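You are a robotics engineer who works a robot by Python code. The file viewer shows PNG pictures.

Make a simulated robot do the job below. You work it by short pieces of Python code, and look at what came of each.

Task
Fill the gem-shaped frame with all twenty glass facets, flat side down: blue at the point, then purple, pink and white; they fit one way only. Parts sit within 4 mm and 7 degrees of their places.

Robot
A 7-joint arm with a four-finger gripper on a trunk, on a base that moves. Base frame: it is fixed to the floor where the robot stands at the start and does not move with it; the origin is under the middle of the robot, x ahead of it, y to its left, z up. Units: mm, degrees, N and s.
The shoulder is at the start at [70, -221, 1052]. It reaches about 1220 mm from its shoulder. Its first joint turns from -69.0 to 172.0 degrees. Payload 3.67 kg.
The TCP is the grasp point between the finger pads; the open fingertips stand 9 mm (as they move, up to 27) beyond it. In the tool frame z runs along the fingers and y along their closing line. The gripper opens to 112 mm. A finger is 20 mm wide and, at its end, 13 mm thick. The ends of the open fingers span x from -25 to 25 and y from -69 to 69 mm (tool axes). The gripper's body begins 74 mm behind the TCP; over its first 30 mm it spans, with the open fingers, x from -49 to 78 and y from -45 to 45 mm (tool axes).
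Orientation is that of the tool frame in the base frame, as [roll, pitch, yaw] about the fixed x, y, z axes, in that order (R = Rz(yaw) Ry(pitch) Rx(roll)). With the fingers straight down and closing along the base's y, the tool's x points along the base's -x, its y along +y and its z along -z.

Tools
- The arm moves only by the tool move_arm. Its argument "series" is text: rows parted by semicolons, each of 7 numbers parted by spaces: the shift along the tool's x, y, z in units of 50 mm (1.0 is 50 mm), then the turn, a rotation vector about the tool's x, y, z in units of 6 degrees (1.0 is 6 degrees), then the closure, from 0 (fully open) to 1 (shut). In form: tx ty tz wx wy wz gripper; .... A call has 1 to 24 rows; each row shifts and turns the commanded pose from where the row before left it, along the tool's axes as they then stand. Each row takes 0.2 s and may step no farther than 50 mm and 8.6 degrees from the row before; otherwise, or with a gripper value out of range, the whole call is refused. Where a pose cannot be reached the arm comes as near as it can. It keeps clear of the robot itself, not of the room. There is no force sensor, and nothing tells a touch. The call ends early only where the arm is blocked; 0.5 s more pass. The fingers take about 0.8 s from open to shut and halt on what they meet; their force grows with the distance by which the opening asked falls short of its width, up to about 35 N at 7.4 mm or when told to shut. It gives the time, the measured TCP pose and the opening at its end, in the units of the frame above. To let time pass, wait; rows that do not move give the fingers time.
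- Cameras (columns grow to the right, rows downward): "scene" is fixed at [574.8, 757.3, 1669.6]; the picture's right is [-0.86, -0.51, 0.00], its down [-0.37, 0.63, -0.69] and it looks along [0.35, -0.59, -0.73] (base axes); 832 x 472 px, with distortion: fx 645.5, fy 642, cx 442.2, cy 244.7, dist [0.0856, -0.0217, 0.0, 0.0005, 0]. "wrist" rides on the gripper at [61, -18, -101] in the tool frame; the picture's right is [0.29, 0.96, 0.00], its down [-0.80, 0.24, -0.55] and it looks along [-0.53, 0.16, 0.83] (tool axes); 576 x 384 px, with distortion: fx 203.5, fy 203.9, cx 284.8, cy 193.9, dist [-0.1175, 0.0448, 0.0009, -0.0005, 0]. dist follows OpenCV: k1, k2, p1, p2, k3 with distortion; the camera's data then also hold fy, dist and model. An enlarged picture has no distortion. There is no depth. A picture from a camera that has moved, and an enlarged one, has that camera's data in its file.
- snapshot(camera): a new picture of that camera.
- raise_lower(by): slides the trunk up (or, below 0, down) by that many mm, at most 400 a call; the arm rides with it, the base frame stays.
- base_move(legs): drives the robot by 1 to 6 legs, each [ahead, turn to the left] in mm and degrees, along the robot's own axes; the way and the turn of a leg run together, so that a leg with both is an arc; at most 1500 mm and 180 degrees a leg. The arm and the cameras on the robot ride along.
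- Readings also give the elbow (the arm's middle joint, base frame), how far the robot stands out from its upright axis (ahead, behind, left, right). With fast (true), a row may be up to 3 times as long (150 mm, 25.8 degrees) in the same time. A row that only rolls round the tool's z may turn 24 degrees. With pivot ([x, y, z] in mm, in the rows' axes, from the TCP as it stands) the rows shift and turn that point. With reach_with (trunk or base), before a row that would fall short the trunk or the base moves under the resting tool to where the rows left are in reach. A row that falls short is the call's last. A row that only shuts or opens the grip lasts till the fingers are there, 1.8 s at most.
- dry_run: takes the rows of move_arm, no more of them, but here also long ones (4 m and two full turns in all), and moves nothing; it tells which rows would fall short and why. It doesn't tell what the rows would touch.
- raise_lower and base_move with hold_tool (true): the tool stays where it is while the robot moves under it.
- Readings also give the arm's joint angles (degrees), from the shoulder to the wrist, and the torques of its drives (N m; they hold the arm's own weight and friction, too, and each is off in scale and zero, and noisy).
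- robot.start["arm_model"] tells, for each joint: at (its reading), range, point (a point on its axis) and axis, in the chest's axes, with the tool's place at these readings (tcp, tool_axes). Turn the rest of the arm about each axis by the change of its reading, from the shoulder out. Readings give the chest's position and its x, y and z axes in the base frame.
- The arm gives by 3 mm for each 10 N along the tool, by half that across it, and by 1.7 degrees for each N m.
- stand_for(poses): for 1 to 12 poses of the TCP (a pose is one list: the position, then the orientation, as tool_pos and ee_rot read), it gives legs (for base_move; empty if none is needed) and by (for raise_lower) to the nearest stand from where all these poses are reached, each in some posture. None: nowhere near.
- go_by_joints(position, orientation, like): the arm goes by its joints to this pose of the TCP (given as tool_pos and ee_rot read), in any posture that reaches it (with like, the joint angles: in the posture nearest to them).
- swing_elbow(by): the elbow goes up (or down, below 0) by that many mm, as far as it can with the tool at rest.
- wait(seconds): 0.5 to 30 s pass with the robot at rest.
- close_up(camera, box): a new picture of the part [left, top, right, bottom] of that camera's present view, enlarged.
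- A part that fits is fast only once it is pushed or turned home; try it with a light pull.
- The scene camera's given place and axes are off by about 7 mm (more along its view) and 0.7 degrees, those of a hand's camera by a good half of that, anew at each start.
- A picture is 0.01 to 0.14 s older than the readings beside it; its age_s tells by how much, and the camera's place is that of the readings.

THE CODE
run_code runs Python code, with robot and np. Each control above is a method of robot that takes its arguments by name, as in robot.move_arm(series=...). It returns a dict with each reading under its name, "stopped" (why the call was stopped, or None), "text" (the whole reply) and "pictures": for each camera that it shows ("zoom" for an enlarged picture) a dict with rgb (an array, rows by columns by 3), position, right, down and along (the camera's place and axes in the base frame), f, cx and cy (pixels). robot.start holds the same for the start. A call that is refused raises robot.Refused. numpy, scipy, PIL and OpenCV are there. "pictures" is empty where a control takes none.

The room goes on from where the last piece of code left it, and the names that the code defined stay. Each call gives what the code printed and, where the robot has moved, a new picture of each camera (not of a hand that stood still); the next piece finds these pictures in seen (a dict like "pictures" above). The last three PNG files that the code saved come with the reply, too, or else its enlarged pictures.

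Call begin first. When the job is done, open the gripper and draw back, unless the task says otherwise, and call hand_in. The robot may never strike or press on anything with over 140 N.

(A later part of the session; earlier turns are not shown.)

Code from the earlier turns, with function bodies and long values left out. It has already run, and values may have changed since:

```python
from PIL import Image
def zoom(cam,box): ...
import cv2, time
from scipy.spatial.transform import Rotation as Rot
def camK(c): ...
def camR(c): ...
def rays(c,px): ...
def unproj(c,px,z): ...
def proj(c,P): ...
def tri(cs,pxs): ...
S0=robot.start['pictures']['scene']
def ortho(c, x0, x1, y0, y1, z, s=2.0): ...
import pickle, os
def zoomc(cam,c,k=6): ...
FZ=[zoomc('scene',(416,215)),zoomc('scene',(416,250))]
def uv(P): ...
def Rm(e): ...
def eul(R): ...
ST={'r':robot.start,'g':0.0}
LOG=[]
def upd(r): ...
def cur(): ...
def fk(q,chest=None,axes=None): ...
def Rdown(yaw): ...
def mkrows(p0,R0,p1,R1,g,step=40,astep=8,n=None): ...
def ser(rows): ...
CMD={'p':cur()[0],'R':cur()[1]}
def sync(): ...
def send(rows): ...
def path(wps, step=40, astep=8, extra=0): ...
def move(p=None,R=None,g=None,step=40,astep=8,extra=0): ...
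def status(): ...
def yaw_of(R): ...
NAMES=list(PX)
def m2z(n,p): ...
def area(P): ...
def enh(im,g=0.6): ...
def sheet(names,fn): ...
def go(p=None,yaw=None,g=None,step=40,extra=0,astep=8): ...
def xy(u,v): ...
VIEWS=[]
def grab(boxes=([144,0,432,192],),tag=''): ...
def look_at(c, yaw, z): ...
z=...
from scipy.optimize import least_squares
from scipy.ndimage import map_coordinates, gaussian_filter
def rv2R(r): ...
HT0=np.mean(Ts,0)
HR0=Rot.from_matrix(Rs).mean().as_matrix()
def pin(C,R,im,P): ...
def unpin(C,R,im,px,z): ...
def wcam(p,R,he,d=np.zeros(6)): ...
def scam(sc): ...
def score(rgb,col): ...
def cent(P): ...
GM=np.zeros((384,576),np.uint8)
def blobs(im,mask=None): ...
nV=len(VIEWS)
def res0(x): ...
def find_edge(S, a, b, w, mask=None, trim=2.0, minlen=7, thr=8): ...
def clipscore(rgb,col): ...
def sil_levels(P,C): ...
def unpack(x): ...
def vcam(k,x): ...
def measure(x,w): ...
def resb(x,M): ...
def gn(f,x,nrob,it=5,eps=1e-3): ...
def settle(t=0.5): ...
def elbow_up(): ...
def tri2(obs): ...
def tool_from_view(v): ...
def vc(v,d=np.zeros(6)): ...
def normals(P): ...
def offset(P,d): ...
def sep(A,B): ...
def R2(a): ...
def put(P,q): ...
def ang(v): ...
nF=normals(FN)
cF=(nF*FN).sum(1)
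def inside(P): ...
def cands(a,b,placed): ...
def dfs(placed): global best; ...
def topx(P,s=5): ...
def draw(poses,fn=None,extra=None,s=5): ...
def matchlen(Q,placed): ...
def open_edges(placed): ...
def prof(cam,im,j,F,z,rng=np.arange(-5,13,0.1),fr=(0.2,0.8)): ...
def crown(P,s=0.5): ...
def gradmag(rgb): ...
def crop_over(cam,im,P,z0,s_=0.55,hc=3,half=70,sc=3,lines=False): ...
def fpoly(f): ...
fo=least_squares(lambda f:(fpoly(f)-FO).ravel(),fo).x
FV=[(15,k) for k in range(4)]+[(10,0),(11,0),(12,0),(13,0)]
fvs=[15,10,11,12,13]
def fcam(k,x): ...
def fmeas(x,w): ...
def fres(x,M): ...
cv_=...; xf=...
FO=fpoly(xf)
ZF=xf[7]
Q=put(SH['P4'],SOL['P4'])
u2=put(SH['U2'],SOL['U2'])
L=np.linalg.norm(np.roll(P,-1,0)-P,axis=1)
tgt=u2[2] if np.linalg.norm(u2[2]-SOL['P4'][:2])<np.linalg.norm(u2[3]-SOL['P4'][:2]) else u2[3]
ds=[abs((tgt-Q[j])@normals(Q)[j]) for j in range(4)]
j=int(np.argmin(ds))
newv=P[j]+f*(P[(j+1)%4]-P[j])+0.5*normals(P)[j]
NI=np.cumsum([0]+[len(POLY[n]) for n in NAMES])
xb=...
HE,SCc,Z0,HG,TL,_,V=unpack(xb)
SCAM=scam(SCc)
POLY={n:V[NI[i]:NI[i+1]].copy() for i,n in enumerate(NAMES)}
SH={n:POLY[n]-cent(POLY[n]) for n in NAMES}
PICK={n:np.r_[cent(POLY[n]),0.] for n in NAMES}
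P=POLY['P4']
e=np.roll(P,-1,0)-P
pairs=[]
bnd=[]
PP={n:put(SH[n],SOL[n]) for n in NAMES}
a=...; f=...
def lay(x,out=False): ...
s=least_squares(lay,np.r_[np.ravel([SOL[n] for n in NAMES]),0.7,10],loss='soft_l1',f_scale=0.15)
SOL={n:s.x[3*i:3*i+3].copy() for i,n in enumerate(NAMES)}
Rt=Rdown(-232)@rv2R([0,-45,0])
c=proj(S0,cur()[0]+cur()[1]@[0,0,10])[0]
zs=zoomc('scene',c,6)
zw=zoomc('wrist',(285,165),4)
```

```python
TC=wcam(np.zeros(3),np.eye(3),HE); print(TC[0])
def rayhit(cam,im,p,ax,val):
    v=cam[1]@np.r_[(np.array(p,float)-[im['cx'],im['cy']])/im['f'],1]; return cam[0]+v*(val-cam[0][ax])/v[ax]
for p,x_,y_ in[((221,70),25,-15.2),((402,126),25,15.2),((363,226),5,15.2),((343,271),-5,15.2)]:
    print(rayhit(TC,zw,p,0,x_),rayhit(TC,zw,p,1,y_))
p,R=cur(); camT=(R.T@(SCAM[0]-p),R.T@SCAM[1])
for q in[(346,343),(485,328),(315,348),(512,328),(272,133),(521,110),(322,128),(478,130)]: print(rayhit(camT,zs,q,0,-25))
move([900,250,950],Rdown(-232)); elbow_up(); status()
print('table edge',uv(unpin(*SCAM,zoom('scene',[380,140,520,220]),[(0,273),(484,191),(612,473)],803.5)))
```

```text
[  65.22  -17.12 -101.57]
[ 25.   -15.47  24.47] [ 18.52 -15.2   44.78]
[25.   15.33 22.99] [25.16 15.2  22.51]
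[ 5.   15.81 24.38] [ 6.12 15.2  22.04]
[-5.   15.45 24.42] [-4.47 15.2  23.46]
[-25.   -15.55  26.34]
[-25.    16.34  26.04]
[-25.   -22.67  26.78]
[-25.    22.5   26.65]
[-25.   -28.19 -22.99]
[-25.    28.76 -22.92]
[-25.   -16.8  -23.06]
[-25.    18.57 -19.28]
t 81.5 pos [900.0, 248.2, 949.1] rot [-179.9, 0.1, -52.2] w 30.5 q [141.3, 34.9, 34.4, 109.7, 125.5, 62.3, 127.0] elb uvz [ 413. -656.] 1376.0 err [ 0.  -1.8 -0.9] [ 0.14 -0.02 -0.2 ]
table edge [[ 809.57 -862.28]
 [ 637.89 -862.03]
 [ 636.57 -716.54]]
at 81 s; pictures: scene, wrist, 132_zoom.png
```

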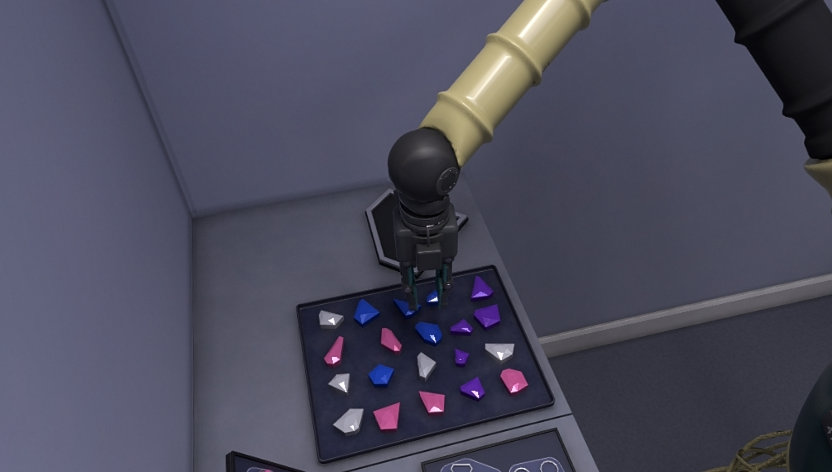

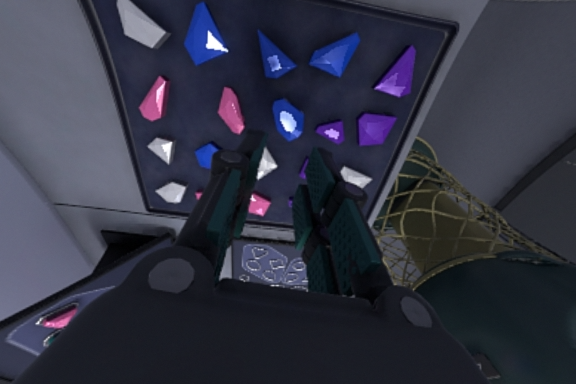

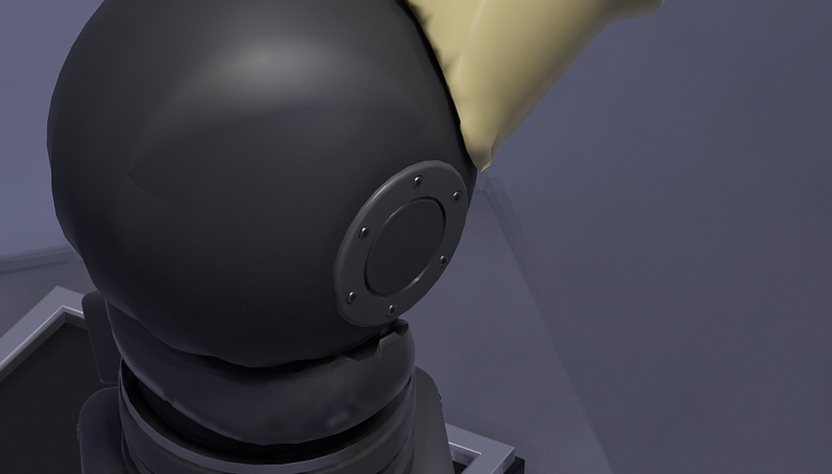

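```python
lib=r'''
from scipy.spatial import ConvexHull
def T4(R,t):
    T=np.eye(4);T[:3,:3]=R;T[:3,3]=t;return T
def ap(T,P): return P@T[:3,:3].T+T[:3,3]
def pose2(q,z): return T4(rv2R([0,0,q[2]]),[q[0],q[1],z])
def q_of(T): return np.array([T[0,3],T[1,3],np.degrees(np.arctan2(T[1,0],T[0,0]))])
def tilt_of(T): return np.degrees(np.arccos(np.clip(T[2,2],-1,1)))
def wrap(a): return (a+180)%360-180
def pert(T,d): return T4(rv2R(d[3:])@T[:3,:3],T[:3,3]+d[:3])
def verts3(n):
    P=SH[n]; k=len(P); return np.vstack([np.c_[P,np.zeros(k)],np.c_[P,np.full(k,HG)],np.c_[crown(P,0.55),np.full(k,HG+3)]])
def hull(V,m=0.0):
    E=np.unique(np.round(ConvexHull(V).equations,6),axis=0); E[:,3]-=m; return E
def tplanes(T,E):
    n=E[:,:3]@T[:3,:3].T; return np.c_[n,E[:,3]-n@T[:3,3]]
def box(x0,x1,y0,y1,z0,z1): return np.array([[x,y,z] for x in(x0,x1) for y in(y0,y1) for z in(z0,z1)],float)
def tipz(w): return TIP-52+np.sqrt(52**2-(w/2-16.5)**2)
def grip_hulls(w,scene=False):
    H=[]; tz=tipz(w); ky=w/2+13; kz=tz-50
    for sx in(1,-1):
        for sy in(1,-1):
            s=np.array([sx,sy,1])
            H.append(hull(np.vstack([box(5,25,w/2,w/2+12,tz-4,tz),box(5,25,w/2+1.5,w/2+17,kz,kz+1)])*s,0.5))
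            H.append(hull(np.array([[x,ky+8.5*np.cos(a),kz+8.5*np.sin(a)] for x in(3.5,26.5) for a in np.arange(8)*np.pi/4])*s,0.7))
            H.append(hull(np.vstack([box(5,25,ky-8,ky+8,kz-1,kz),box(5,25,21,39,-75,-74)])*s,0.7))
    H.append(hull(box(-32,32,-46,46,-160,-73)))
    if scene: H+=[hull(box(-50,50,-48,48,-280,-80)),hull(box(30,92,-42,8,-140,-80))]
    return H
def occl(P,C,H):
    o=np.zeros(len(P),bool); D=P-C; L=np.linalg.norm(D,axis=1)
    for E in H:
        a=E[:,:3]@C+E[:,3]; b=D@E[:,:3].T
        with np.errstate(divide='ignore',invalid='ignore'): t=-a/b
        t0=np.where(b<0,t,0).max(1); t1=np.where(b>0,t,1e9).min(1)
        o|=(t0<np.minimum(t1,1-0.5/L))&(t1>0)
    return o
def rim_hulls():
    return [hull(np.vstack([np.c_[Q,[z]*4] for z in(ZFL-3,ZF)])) for j in range(5) for Q in[np.vstack([FO[[j,(j+1)%5]],offset(FO,-8.0)[[j,(j+1)%5]]])]]
def simg(im,col,kind):
    key='S'+col+kind
    if key not in im:
        if col=='F': im[key]=im['rgb'].astype(np.float32).mean(2)
        elif kind=='b': im[key]=clipscore(im['rgb'],col)
        else: im[key]=np.minimum(score(im['rgb'],col),{'B':165,'U':140,'P':190,'W':175}[col])
    return im[key]
def runs(ok):
    d=np.diff(np.r_[0,ok.astype(int),0]); return list(zip(np.where(d==1)[0],np.where(d==-1)[0]-1))
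class Scene:
    # objs: name -> dict(T, sig, held); views: list of dict(kind, ims, sig)
    def __init__(s,Tt,w,views,objs,frame=True,tsig=(1,1,1,.2,.2,.2)):
        s.Tt0=Tt;s.w=w;s.views=views;s.objs=objs;s.names=list(objs);s.frame=frame
        s.sig=np.r_[tsig,[.3,.3,.3,.02,.02,.02],np.ravel([objs[n]['sig'] for n in s.names])]; s.x=np.zeros(len(s.sig))
        s.H={n:hull(verts3(n)) for n in s.names}
    def state(s,x=None):
        x=s.x if x is None else x
        Tt=pert(s.Tt0,x[:6]); cams={'wrist':wcam(Tt[:3,3],Tt[:3,:3],HE),'scene':(SCAM[0]+x[6:9],rv2R(x[9:12])@SCAM[1])}; Ts={'F':np.eye(4)}
        for i,n in enumerate(s.names):
            T=pert(s.objs[n]['T'],x[12+6*i:18+6*i]); Ts[n]=Tt@T if s.objs[n].get('held') else T
        return Tt,cams,Ts
    def segments(s):
        Tt,cams,Ts=s.state(); out=[]; HW={n:tplanes(Ts[n],s.H[n]) for n in s.names}; RH=rim_hulls() if s.frame else []
        for kind in set(v['kind'] for v in s.views):
            C,R=cams[kind]; GH=[tplanes(Tt,E) for E in grip_hulls(s.w,kind=='scene')]
            for n in s.names+(['F'] if s.frame else []):
                T=Ts[n]; E=[]
                if n=='F':
                    for j in range(5):
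                        a,b=np.r_[FO[j],ZF],np.r_[FO[(j+1)%5],ZF]
                        if (C[:2]-FO[j])@normals(FO)[j]<(0.15*(C[2]-ZF)):
                            k=int(np.linalg.norm(b-a)/35)+1
                            E+=[(a+(b-a)*i/k,a+(b-a)*(i+1)/k,'f') for i in range(k)]
                    H=GH+list(HW.values())
                else:
                    P=SH[n]; Cl=(C-T[:3,3])@T[:3,:3]; N=normals(P)
                    for j in range(len(P)):
                        a,b=P[j],P[(j+1)%len(P)]; sl=(Cl[:2]-a)@N[j]/Cl[2]
                        if sl<=0.04: E.append((np.r_[a,HG],np.r_[b,HG],'s'))
                        elif sl>0.12: E+=[(np.r_[a,HG],np.r_[b,HG],'t'),(np.r_[a,0],np.r_[b,0],'b')]
                    near=[m for m in s.names if m!=n and np.linalg.norm(Ts[m][:2,3]-T[:2,3])<75]
                    H=GH+[HW[m] for m in near]+RH
                if not E: continue
                f=np.linspace(0,1,25); PL=np.array([a+f[:,None]*(b-a) for a,b,_ in E]); PW=ap(T,PL.reshape(-1,3))
                ok0=~occl(PW,C,H)&(((PW-C)@R)[:,2]>20)
                for v in s.views:
                    if v['kind']!=kind: continue
                    im=v['im']; px=pin(C,R,im,PW); h_,w_=im['rgb'].shape[:2]
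                    ok=(ok0&(px[:,0]>6)&(px[:,0]<w_-7)&(px[:,1]>6)&(px[:,1]<h_-7)).reshape(len(E),25)
                    for e in range(len(E)):
                        for i0,i1 in runs(ok[e]):
                            if np.linalg.norm(PL[e,i1]-PL[e,i0])>3.5: out.append((v,n,PL[e,i0],PL[e,i1],E[e][2]))
        s.seg=out; return out
    def measure(s,w,wn={}):
        Tt,cams,Ts=s.state(); M=[]; s.found=[]
        for v,n,a,b,k in s.segments():
            im=v['im']; C,R=cams[v['kind']]; W=ap(Ts[n],np.array([a,b])); ab=pin(C,R,im,W); sc=im['f']/((W[0]-C)@R)[2]
            ww=wn.get(n,w)
            m=find_edge(simg(im,n[0],'b' if k=='b' else 't'),ab[0],ab[1],max(2.0,ww*sc),None,trim=max(2,0.7*sc),thr=3 if n=='F' else 4)
            if m is None: continue
            s.found.append((v,n,m[0],k))
            bias={'s':0.0,'b':0.0,'t':TBIAS,'f':0.0}[k]; sg={'s':0.08,'b':0.1,'t':0.2,'f':0.12}[k]*(1.5 if v['kind']=='scene' else 1)
            L=np.linalg.norm(b-a); sg*=max(1,np.sqrt(15/L))
            for q in m[0]: M.append((0 if v['kind']=='wrist' else 1,-1 if n=='F' else s.names.index(n),*a,*b,(q[0]-im['cx'])/im['f'],(q[1]-im['cy'])/im['f'],im['f']/sc,sg,bias))
        s.M=np.array(M); return s.M
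    def res(s,x):
        M=s.M; Tt,cams,Ts=s.state(x); k=M[:,0].astype(int); o=M[:,1].astype(int)
        TT=np.array([Ts[n] for n in s.names+['F']])[o]; Cs=np.array([cams['wrist'][0],cams['scene'][0]])[k]; Rs=np.array([cams['wrist'][1],cams['scene'][1]])[k]
        A,B=[np.einsum('ni,nij->nj',np.einsum('nij,nj->ni',TT[:,:3,:3],M[:,c:c+3])+TT[:,:3,3]-Cs,Rs) for c in(2,5)]
        l=np.cross(A,B); d=(l[:,0]*M[:,8]+l[:,1]*M[:,9]+l[:,2])/np.hypot(l[:,0],l[:,1])*M[:,10]
        return (d-M[:,12])/M[:,11]
    def solve(s,it=2):
        free=np.where(s.sig>0.005)[0]
        for _ in range(it):
            r=s.res(s.x); J=np.zeros((len(r),len(free)))
            for c,i in enumerate(free):
                x=s.x.copy(); x[i]+=1e-3; J[:,c]=(s.res(x)-r)/1e-3
            w=1/(1+(r/8)**2); P=1/s.sig[free]**2
            for c in (6,4,3,2,2,2,2):
                H=J.T@(J*w[:,None])+np.diag(P); dx=-np.linalg.solve(H,J.T@(r*w)+P*s.x[free]); w=1/(1+((r+J@dx)/c)**2)**1.5
            s.x[free]+=dx
        s.sd=np.zeros(len(s.x)); s.sd[free]=np.sqrt(np.diag(np.linalg.inv(H))); s.r=s.res(s.x)
    def fit(s,ws=(2.0,1.0,0.6),wn={}):
        for i,w in enumerate(ws):
            s.measure(w,wn if i==0 else {}); s.solve()
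        s.Tt,s.cams,s.Ts=s.state(); return s
    def nobs(s,n):
        m=s.M[:,1]==(-1 if n=='F' else s.names.index(n)); return int((abs(s.r[m])<3).sum()),int(m.sum()),2*sum(1 for g in s.seg if g[1]==n)
    def sdo(s,n): i=s.names.index(n); return s.sd[12+6*i:18+6*i]
    def coarse(s,n,rng=5,arng=10):
        # grid search of a piece's planar pose on the oriented gradient along its visible edges
        Tt,cams,Ts=s.state(); T=Ts[n]; G={}
        for v,m,a,b,k in s.segments():
            if m!=n or k=='b' or v['kind']!='wrist': continue
            L=np.linalg.norm(b-a); t=(b-a)/L; nr=np.array([t[1],-t[0],0]); P=a+np.arange(0.75,L,1.5)[:,None]*t
            G.setdefault(id(v),(v,[]))[1].append(np.stack([P-0.45*nr,P+0.45*nr],1))
        best=(-1e9,None); g=np.arange(-rng,rng+.01,0.5); D=np.array([[a,b,0] for a in g for b in g])
        for th in np.arange(-arng,arng+.01,1.5):
            Tn=pert(T,np.r_[0,0,0,0,0,th]); tot=np.zeros(len(D))
            for v,L in G.values():
                P=ap(Tn,np.vstack(L).reshape(-1,3)); im=v['im']; px=pin(*cams['wrist'],im,(P[None]+D[:,None]).reshape(-1,3))
                val=map_coordinates(simg(im,n[0],'t'),[px[:,1],px[:,0]],order=1,mode='nearest').reshape(len(D),-1,2)
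                tot+=np.clip(val[...,0]-val[...,1],-10,45).sum(1)
            if tot.max()>best[0]: best=(tot.max(),np.r_[D[tot.argmax()],0,0,th])
        Tn=pert(T,best[1]); i=s.names.index(n)
        s.objs[n]['T']=np.linalg.inv(Tt)@Tn if s.objs[n].get('held') else Tn; s.x[12+6*i:18+6*i]=0
        return best[1]
    def show(s,idx=0,sc=1.5,g=0.8):
        v=s.views[idx]; im=v['im']; o=cv2.resize(enh(im['rgb'],g),None,fx=sc,fy=sc,interpolation=cv2.INTER_CUBIC); Tt,cams,Ts=s.state()
        f=lambda q: tuple(np.int32(((q+0.5)*sc-0.5)*16))
        for vv,n,a,b,k in s.seg:
            if vv is v:
                ab=pin(*cams[v['kind']],im,ap(Ts[n],np.array([a,b]))); L=np.linalg.norm(ab[1]-ab[0])
                for t in np.linspace(0,1,int(L*sc/9)+2): cv2.circle(o,f(ab[0]+t*(ab[1]-ab[0])),10,(255,255,0) if k!='b' else (255,120,0),-1,cv2.LINE_AA,4)
        for vv,n,m,k in s.found:
            if vv is v:
                for q in m: cv2.circle(o,f(q),40,(0,255,0),1,cv2.LINE_AA,4)
        return o
def save(ims,fn='a.png',cols=2):
    h=max(i.shape[0] for i in ims); w=max(i.shape[1] for i in ims)
    ims=[np.pad(i,((0,h-i.shape[0]),(0,w-i.shape[1]),(0,0))) for i in ims]
    while len(ims)%cols: ims.append(ims[0]*0)
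    Image.fromarray(np.vstack([np.hstack(ims[i:i+cols]) for i in range(0,len(ims),cols)])).save(fn)
def tool_now(ims):
    p,R=cur(); c=ims[0]; Rt=camR(c)@HR0.T; pt=c['position']-Rt@HT0
    return T4(Rot.from_matrix([Rt,R]).mean().as_matrix(),0.5*(p+pt))
'''
exec(lib)
TIP=26.3; ZFL=ZF-5.8; TBIAS=0.0
WORLD={n:pose2(PICK[n],Z0) for n in NAMES}; WHERE={n:'tray' for n in NAMES}
BOX_A=[150,40,420,220]; BOX_B=[213,112,357,208]
def wviews(boxes): return [{'kind':'wrist','im':zoom('wrist',list(b))} for b in boxes]
go([900,250,870],-120,0.6); settle(); status()
def loc_tray(boxes=(BOX_A,),R=130):
    vs=wviews(boxes); Tt=tool_now([v['im'] for v in vs]); c=ap(Tt,np.array([[30,0,40.]]))[0]
    objs={n:dict(T=WORLD[n],sig=[0.]*6) for n in NAMES if WHERE[n]=='tray' and np.linalg.norm(WORLD[n][:2,3]-c[:2])<R}
    return Scene(Tt,ST['r']['width'],vs,objs,frame=False).fit()
t=time.time(); s=loc_tray(); print(time.time()-t,s.x[:6],s.sd[:6],len(s.r),np.median(abs(s.r)))
for k in 'stb':
    m=np.array([f[3]==k for f in s.found for _ in(0,1)]); print(k,m.sum(),np.median((s.r*s.M[:,11])[m]))
save([s.show(0,2)],cols=1)
```

```text
t 85.3 pos [900.3, 250.1, 869.6] rot [179.8, 0.4, 59.7] w 44.3 q [126.4, 42.5, 47.0, 111.1, 110.1, 67.1, 24.2] elb uvz [ 438. -717.] 1268.3 err [-0.1  0.2 -0.4] [-0.45  0.03 -0.4 ]
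1.119025707244873 [-0.03 -0.63 -0.27  0.2  -0.12 -0.03] [0.06 0.06 0.05 0.05 0.05 0.02] 90 0.48530348245662774
s 38 -0.008491228833631848
t 26 0.05859940370930922
b 26 -0.07797701638035058
at 85 s; pictures: scene, wrist, a.png
```

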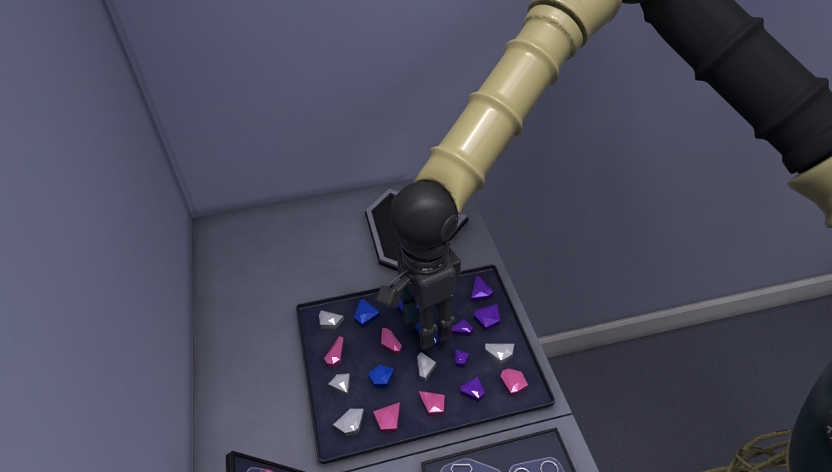

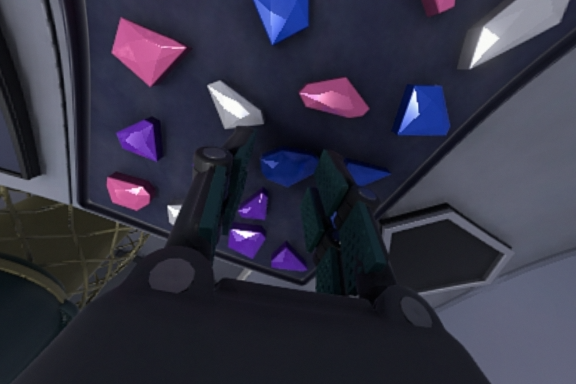

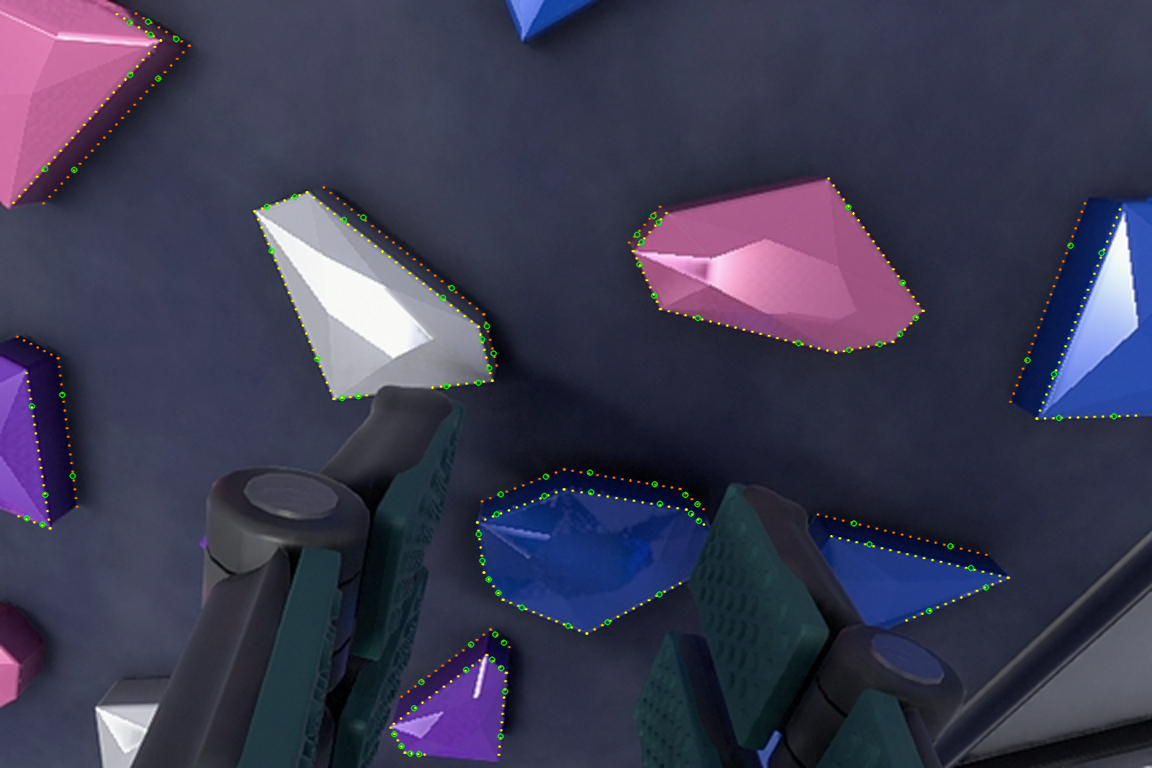

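```python
def terr(s): 
    return np.r_[s.Tt[:3,3]-CMD['p'],Rot.from_matrix(s.Tt[:3,:3]@CMD['R'].T).as_rotvec(degrees=True)]
print(terr(s)); prev=s.Tt[:3,3]
for dp in [(0,0,0),(0.5,0,0),(0.5,0,0),(0.5,0,0),(-0.5,0,0),(-0.5,0,0),(0,0.5,0),(0,0.5,0),(0,-1,0),(0,0,-0.5),(0,0,-0.5),(0,0,-3),(0,0,1),(3,0,0),(0,-3,0),(0,0,0)]:
    go(CMD['p']+dp); settle(); s=loc_tray(); print(dp,'moved',s.Tt[:3,3]-prev,'err',terr(s),'read',cur()[0]-s.Tt[:3,3]); prev=s.Tt[:3,3]
```

```text
[ 0.03 -0.8  -0.28 -0.2  -0.13 -0.24]
(0, 0, 0) moved [ 0.01 -0.07 -0.08] err [ 0.05 -0.88 -0.37 -0.19 -0.11 -0.27] read [ 0.15  0.98 -0.03]
(0.5, 0, 0) moved [ 1.23  0.26 -0.35] err [ 0.78 -0.62 -0.72 -0.21 -0.11 -0.27] read [ 0.02 -0.38 -0.98]
(0.5, 0, 0) moved [ 0.34 -0.27  0.73] err [ 0.62 -0.89  0.01 -0.21 -0.11 -0.28] read [-0.62 -0.41 -0.71]
(0.5, 0, 0) moved [-0.03  0.03 -0.04] err [ 0.1  -0.86 -0.03 -0.23 -0.11 -0.28] read [-0.6  -0.44 -0.77]
(-0.5, 0, 0) moved [ 0.   -0.    0.01] err [ 0.6  -0.86 -0.02 -0.22 -0.11 -0.28] read [-0.6  -0.44 -0.68]
(-0.5, 0, 0) moved [-1.01  0.09 -0.29] err [ 0.08 -0.77 -0.31 -0.23 -0.1  -0.27] read [-0.58 -0.53  0.01]
(0, 0.5, 0) moved [-0.14  0.59 -0.33] err [-0.06 -0.68 -0.64 -0.22 -0.11 -0.27] read [ 0.36  0.68 -0.26]
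(0, 0.5, 0) moved [ 0.02 -0.03  0.02] err [-0.04 -1.21 -0.62 -0.22 -0.1  -0.28] read [ 0.34  0.61 -0.28]
(0, -1, 0) moved [ 0.   -0.01 -0.  ] err [-0.04 -0.22 -0.62 -0.21 -0.11 -0.27] read [ 0.34  0.62 -0.28]
(0, 0, -0.5) moved [-0.48 -0.8  -0.32] err [-0.52 -1.02 -0.44 -0.22 -0.09 -0.27] read [-0.38  0.62 -1.06]
(0, 0, -0.5) moved [-0.04  0.04 -0.03] err [-0.55 -0.98  0.03 -0.23 -0.11 -0.28] read [-0.45  0.68 -1.03]
(0, 0, -3) moved [ 0.01  0.52 -3.07] err [-0.54 -0.46 -0.04 -0.21 -0.12 -0.26] read [-0.56  0.06  0.24]
(0, 0, 1) moved [ 0.33 -0.33  0.78] err [-0.21 -0.8  -0.26 -0.2  -0.12 -0.27] read [0.71 0.2  0.36]
(3, 0, 0) moved [ 3.58 -0.32 -0.5 ] err [ 0.37 -1.11 -0.76 -0.3  -0.11 -0.28] read [-0.07  0.81 -0.54]
(0, -3, 0) moved [ 0.13 -2.89 -0.06] err [ 0.49 -1.   -0.81 -0.27 -0.14 -0.27] read [-0.79  0.5  -0.09]
(0, 0, 0) moved [-0.02 -0.    0.01] err [ 0.48 -1.   -0.8  -0.27 -0.13 -0.27] read [-0.88  0.5  -0.1 ]
at 100 s; pictures: scene, wrist, 179_zoom.png, 182_zoom.png, 185_zoom.png
```

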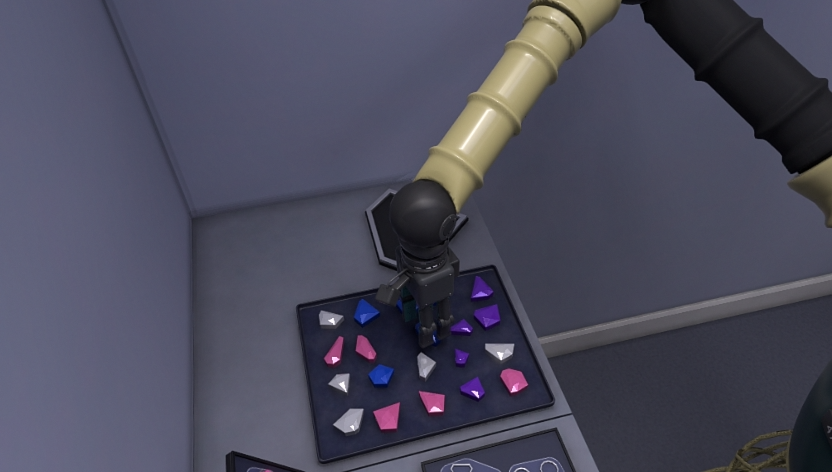

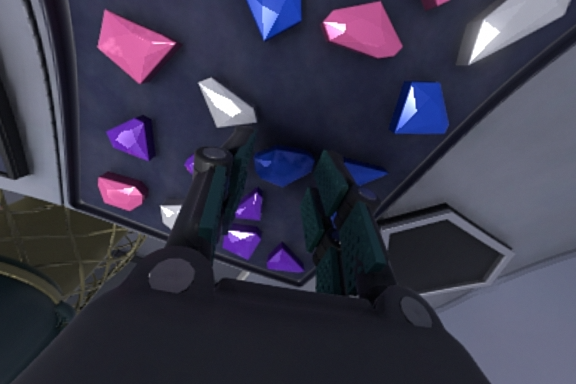

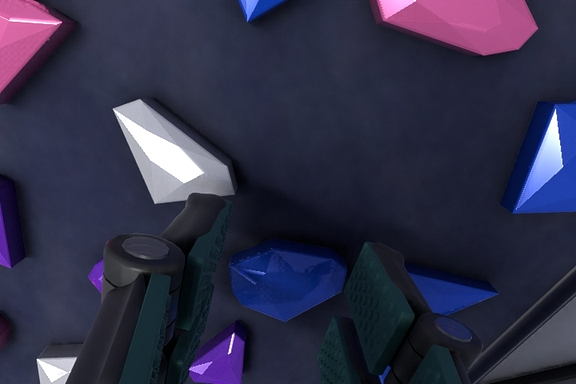

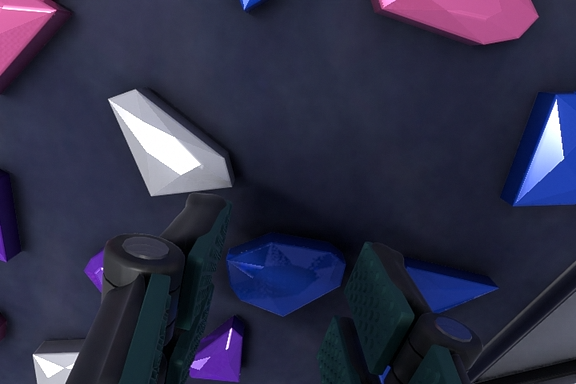

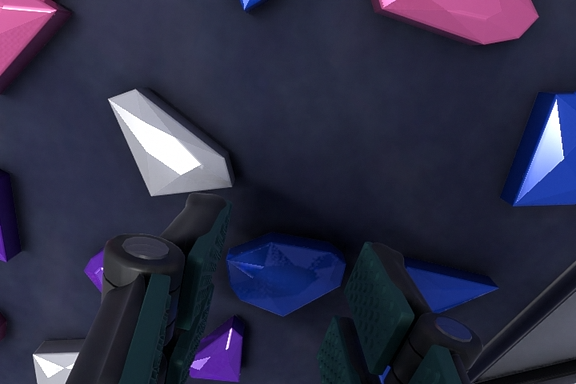

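```python
import glob
fs=sorted(glob.glob('*_zoom.png'))[-18:]; print(fs)
save([cv2.resize(np.array(Image.open(f).convert('RGB')),None,fx=0.5,fy=0.5) for f in fs],'a.png',5)
go([900,250,920],-120); settle()
z=zoom('scene',[290,290,430,400])
print([ (l['t'],l['tool_pos'][2]) for l in LOG[-36:-2:2]])
Image.fromarray(z['rgb']).save('b.png')
```

```text
[]
Traceback (most recent call last):
  File "code33", line 4, in <module>
    save([cv2.resize(np.array(Image.open(f).convert('RGB')),None,fx=0.5,fy=0.5) for f in fs],'a.png',5)
    ~~~~^^^^^^^^^^^^^^^^^^^^^^^^^^^^^^^^^^^^^^^^^^^^^^^^^^^^^^^^^^^^^^^^^^^^^^^^^^^^^^^^^^^^^^^^^^^^^^^
ValueError: max() iterable argument is empty
at 100 s; pictures: none, as the robot has not moved
```

```python
print([ (l['t'],l['tool_pos'][2]) for l in LOG[-36::2]])
go([900,250,930],-120); settle()
za=zoom('scene',[290,285,470,440]); settle(5); zb=zoom('scene',[290,285,470,440])
print(np.percentile(abs(za['rgb'].astype(int)-zb['rgb']),[50,99,99.9]))
save([za['rgb'],zb['rgb']],'a.png',1)
```

```text
[(79.8, 950.1), (84.8, 869.6), (85.6, 869.6), (86.7, 868.4), (87.7, 869.3), (88.5, 869.3), (89.3, 869.3), (90.2, 869.6), (91.2, 869.1), (92.0, 869.1), (92.8, 869.1), (93.7, 868.0), (94.5, 868.0), (95.6, 866.0), (96.5, 867.1), (97.6, 865.6), (98.8, 866.2), (99.5, 866.1)]
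[1. 3. 4.]
at 107 s; pictures: scene, wrist, a.png
```

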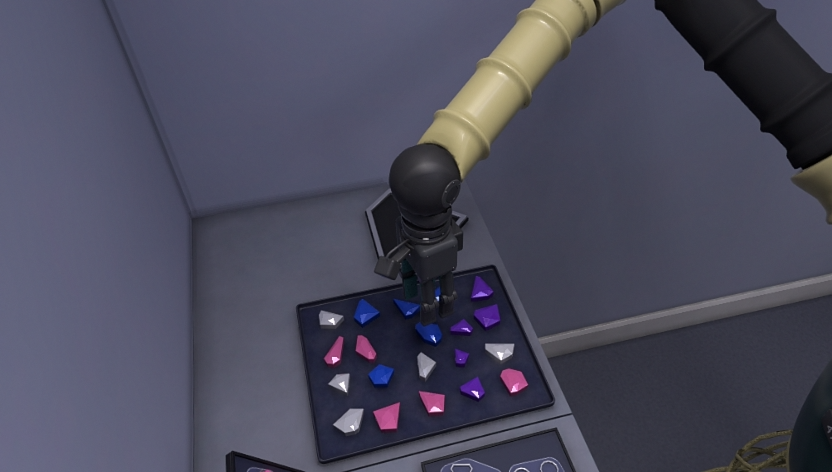

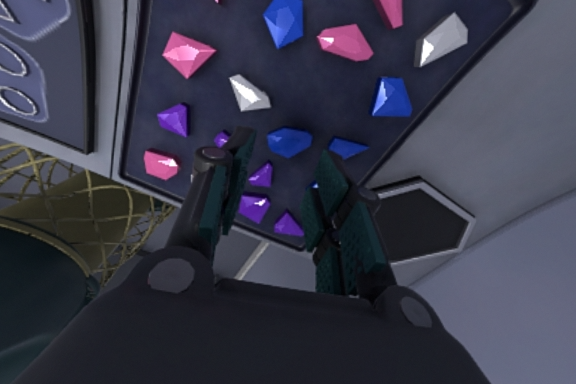

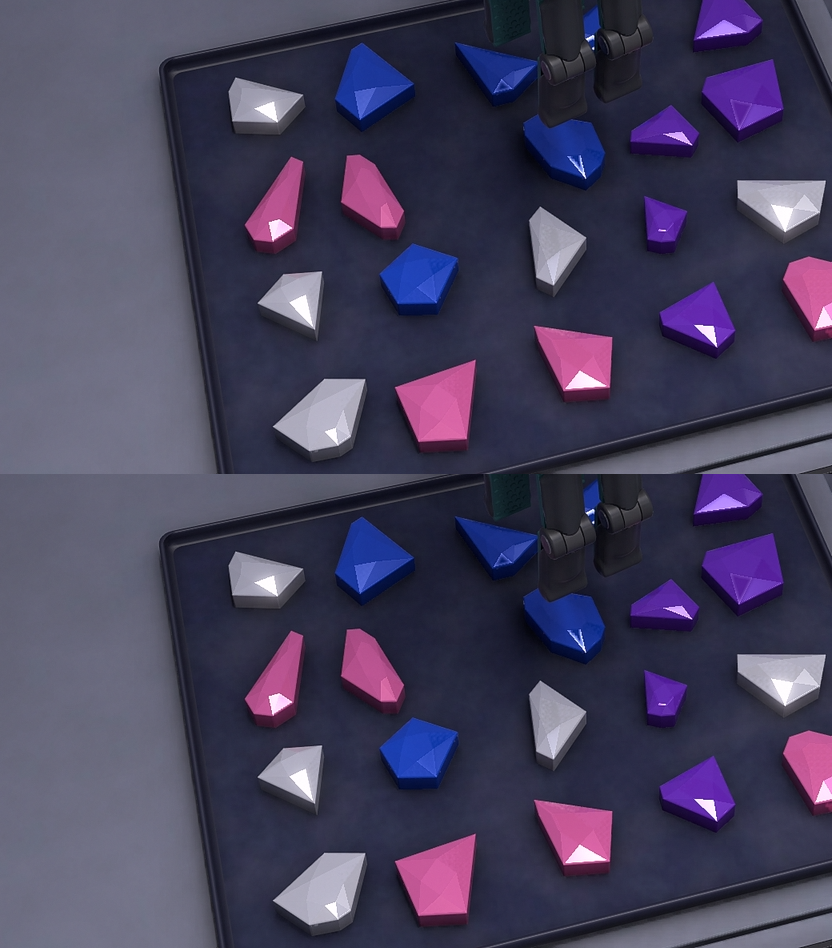

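```python
d=(unproj(S0,[(366,348)],815)-unproj(S0,[(391,339)],815))[0]; print(d)
WORLD['P2']=pert(WORLD['P2'],np.r_[d,0,0,0])
vs=wviews([[150,0,438,192]]); Tt=tool_now([v['im'] for v in vs])
objs={n:dict(T=WORLD[n],sig=[0.]*6) for n in NAMES}; objs['P2']['sig']=[5,5,0,0,0,5]
s=Scene(Tt,ST['r']['width'],vs,objs,frame=False); print(s.coarse('P2')); s.fit(); WORLD['P2']=s.Ts['P2']; print(q_of(WORLD['P2']),s.nobs('P2'),PICK['P2'])
# free spot for the shut fingers
def footprint(p,yaw,w,m=0):
    R=Rdown(yaw)[:2,:2]; out=[]
    for sx in(1,-1):
        for sy in(1,-1):
            Q=np.array([[5-m,w/2],[25+m,w/2],[25+m,w/2+13+m],[5-m,w/2+13+m]])*[sx,sy]@R.T+p[:2]
            out.append(Q if area(Q)>0 else Q[::-1])
    return out
def poly_of(n,T=None): T=WORLD[n] if T is None else T; return ap(T,np.c_[SH[n],np.zeros(len(SH[n]))])[:,:2]
bestp=max(((min(sep(F,poly_of(n)) for F in footprint(PICK['P2'][:2]+[dx,dy],yw,4) for n in('P2','B2','B4','W3','B5','B1')),dx,dy,yw) for dx in range(-15,16,5) for dy in range(-15,16,5) for yw in range(-180,0,20)))
print(bestp)
```

```text
[24.32 34.23  0.  ]
[ 1.  -2.5  0.   0.   0.  -1. ]
[973.85 316.    -1.73] (14, 14, 14) [948.5  283.81   0.  ]
(np.float64(19.807531695408557), 0, -10, -20)
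at 107 s; pictures: 193_zoom.png
```

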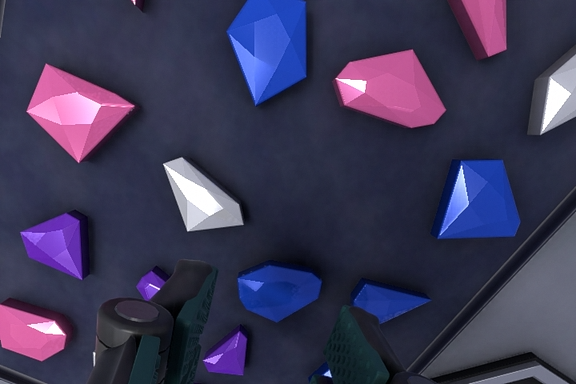

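```python
def gw(w): return float(np.clip(1-(w+0.3)/112.3,0,1))
p=np.r_[PICK['P2'][:2]+[0,-10],880]; go(p,-20,gw(22)); elbow_up(); go([*p[:2],850]); settle(); status()
s=loc_tray(); print(terr(s), min(sep(F,poly_of(n)) for F in footprint(s.Tt[:3,3],-20,ST['r']['width']) for n in NAMES))
for z in (839,837,836,835,834,833,832,831):
    go([*p[:2],z],step=4); settle(); s=loc_tray(); print(z,s.Tt[2,3]-Z0,terr(s),ST['r']['joint torques'][:4])
    if terr(s)[2]>1.8: break
zc=zoomc('scene',proj(S0,s.Tt[:3,3]-[0,0,20])[0])
go([*p[:2],860])
save([s.show(0),zc['rgb']])
```

```text
t 113.2 pos [950.5, 271.7, 852.5] rot [-179.8, -0.2, 160.0] w 22.1 q [139.1, 13.1, 12.2, 102.8, 152.4, 41.4, -108.0] elb uvz [ 521. -508.] 1414.3 err [ 2.2  -1.61  2.7 ] [-0.12  0.26  0.  ]
[ 2.38 -2.01  1.05 -0.19  0.3   0.04] 9.891034026587704
839 31.520866141455485 [ 1.05 -0.99  0.07 -0.19  0.3   0.06] [60.18, -5.7, 9.03, -14.17]
837 29.57227135181381 [ 1.4  -0.95  0.12 -0.18  0.32  0.07] [60.92, -4.92, 8.84, -13.83]
836 28.385633156928975 [ 0.99 -0.23 -0.06 -0.17  0.29  0.06] [62.21, -6.32, 9.25, -13.85]
835 28.391235657947732 [ 1.05 -0.26  0.94 -0.17  0.31  0.06] [62.02, -5.77, 9.39, -13.51]
834 27.010268972756535 [ 0.51 -0.96  0.56 -0.19  0.31  0.05] [62.22, -5.63, 9.06, -14.21]
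833 25.55814013083966 [-0.31 -0.93  0.11 -0.2   0.31  0.05] [61.01, -5.47, 9.13, -13.06]
832 25.479691287663854 [ 0.07 -1.55  1.03 -0.09  0.21  0.11] [58.65, -5.57, 7.37, -12.83]
831 25.44784568071759 [ 0.07 -1.49  2.   -0.04  0.15  0.11] [56.73, -6.04, 8.06, -11.75]
at 122 s; pictures: scene, wrist, a.png
```

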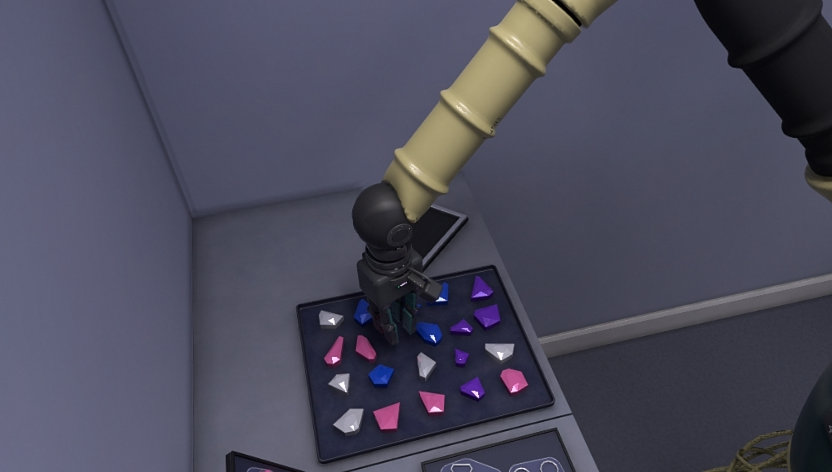

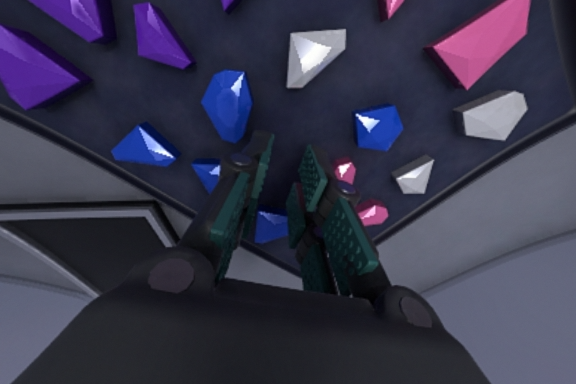

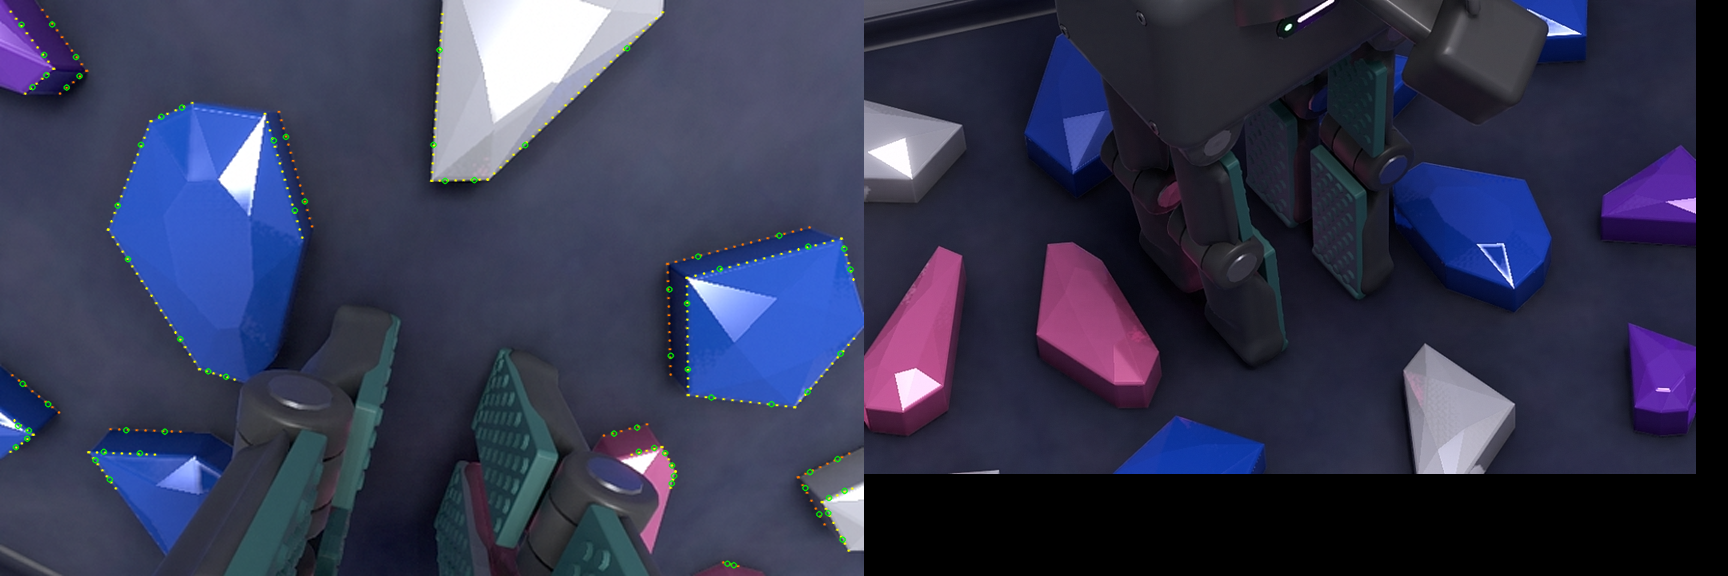

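```python
TIP=25.7
BOX_W=[105,0,465,240]
def loc_frame(boxes=(BOX_W,BOX_A)):
    vs=wviews(boxes); Tt=tool_now([v['im'] for v in vs])
    return Scene(Tt,ST['r']['width'],vs,{},frame=True).fit((2.5,1.2,0.8))
pc=xy(775,-735)
go([*CMD['p'][:2],880]); go([*pc,880],-110); settle(); status(); elbow_up(); go([*pc,845]); settle(); status()
s=loc_frame(); print(terr(s),s.sd[:6],s.nobs('F'))
save([s.show(0),s.show(1)])
```

```text
t 126.4 pos [1065.5, 38.1, 879.3] rot [-180.0, 0.1, 69.7] w 22.5 q [144.9, 33.5, 2.2, 97.5, 141.8, 50.3, -32.3] elb uvz [ 394. -656.] 1387.0 err [-1.87 -0.01 -0.5 ] [-0.09  0.03 -0.3 ]
t 127.7 pos [1064.9, 39.2, 841.6] rot [-180.0, 0.1, 69.8] w 22.5 q [141.9, 33.9, 2.6, 97.9, 140.4, 47.2, -31.1] elb uvz [ 408. -664.] 1369.5 err [-3.57  0.39 -2.2 ] [-0.19  0.07 -0.2 ]
[-2.14  0.13 -3.04  0.19  0.24 -0.44] [0.15 0.12 0.04 0.08 0.1  0.04] (44, 44, 44)
at 128 s; pictures: scene, wrist, a.png
```

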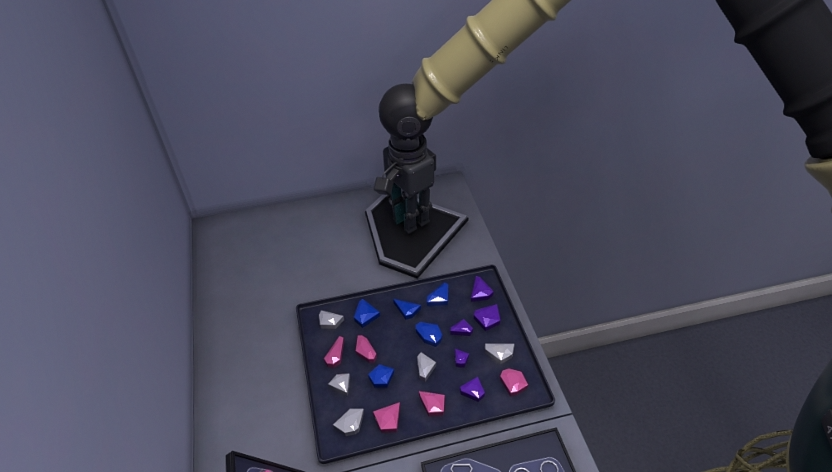

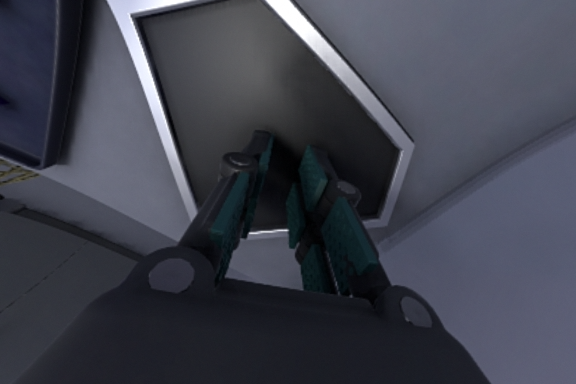

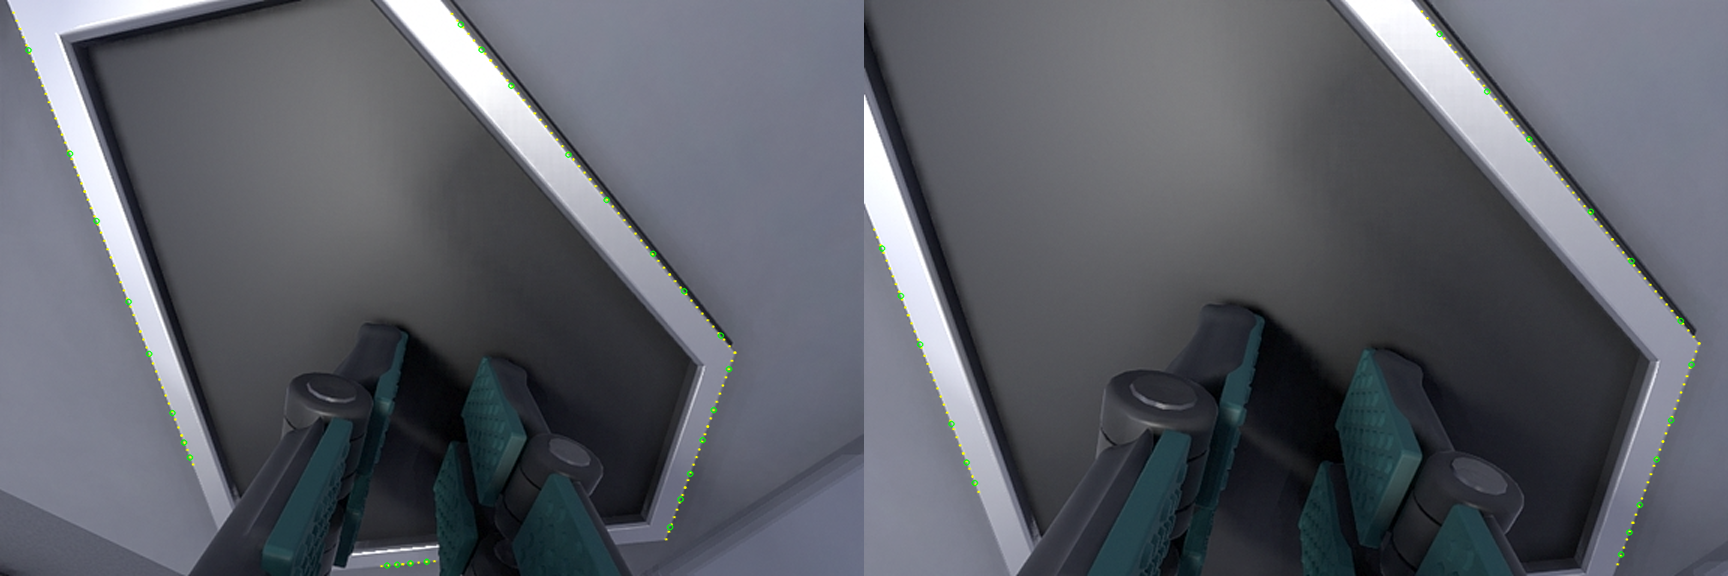

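```python
for z in (842,840,838,837,836,835,834,833,832):
    go([*pc,z],step=2); settle(); s=loc_frame((BOX_W,)); print(z,s.Tt[2,3]-tipz(22.5),terr(s),ST['r']['joint torques'][:4])
    if terr(s)[2]>1.8: break
go([*pc,860],step=10)
```

```text
842 814.5566076458962 [-1.73 -1.77 -2.01  0.18  0.21 -0.4 ] [55.35, -18.15, 9.36, -14.06]
840 813.5194271401195 [-0.87 -2.51 -1.05  0.17  0.22 -0.4 ] [55.67, -17.85, 9.65, -13.31]
838 811.9407966960125 [-1.04 -1.97 -0.62  0.17  0.16 -0.4 ] [56.91, -17.32, 9.86, -13.64]
837 811.9681977073234 [-1.04 -1.98  0.4   0.18  0.16 -0.4 ] [55.45, -16.81, 9.42, -14.18]
836 811.2964501392092 [-1.01 -1.82  0.73  0.27  0.18 -0.39] [53.6, -16.52, 8.42, -12.82]
835 811.3029923663801 [-1.04 -1.8   1.74  0.22  0.18 -0.4 ] [52.89, -17.06, 9.11, -12.26]
834 811.2845418510773 [-1.05 -1.81  2.72  0.2   0.17 -0.4 ] [51.78, -16.57, 9.01, -11.93]
at 136 s; pictures: scene, wrist, 248_zoom.png, 251_zoom.png, 254_zoom.png
```

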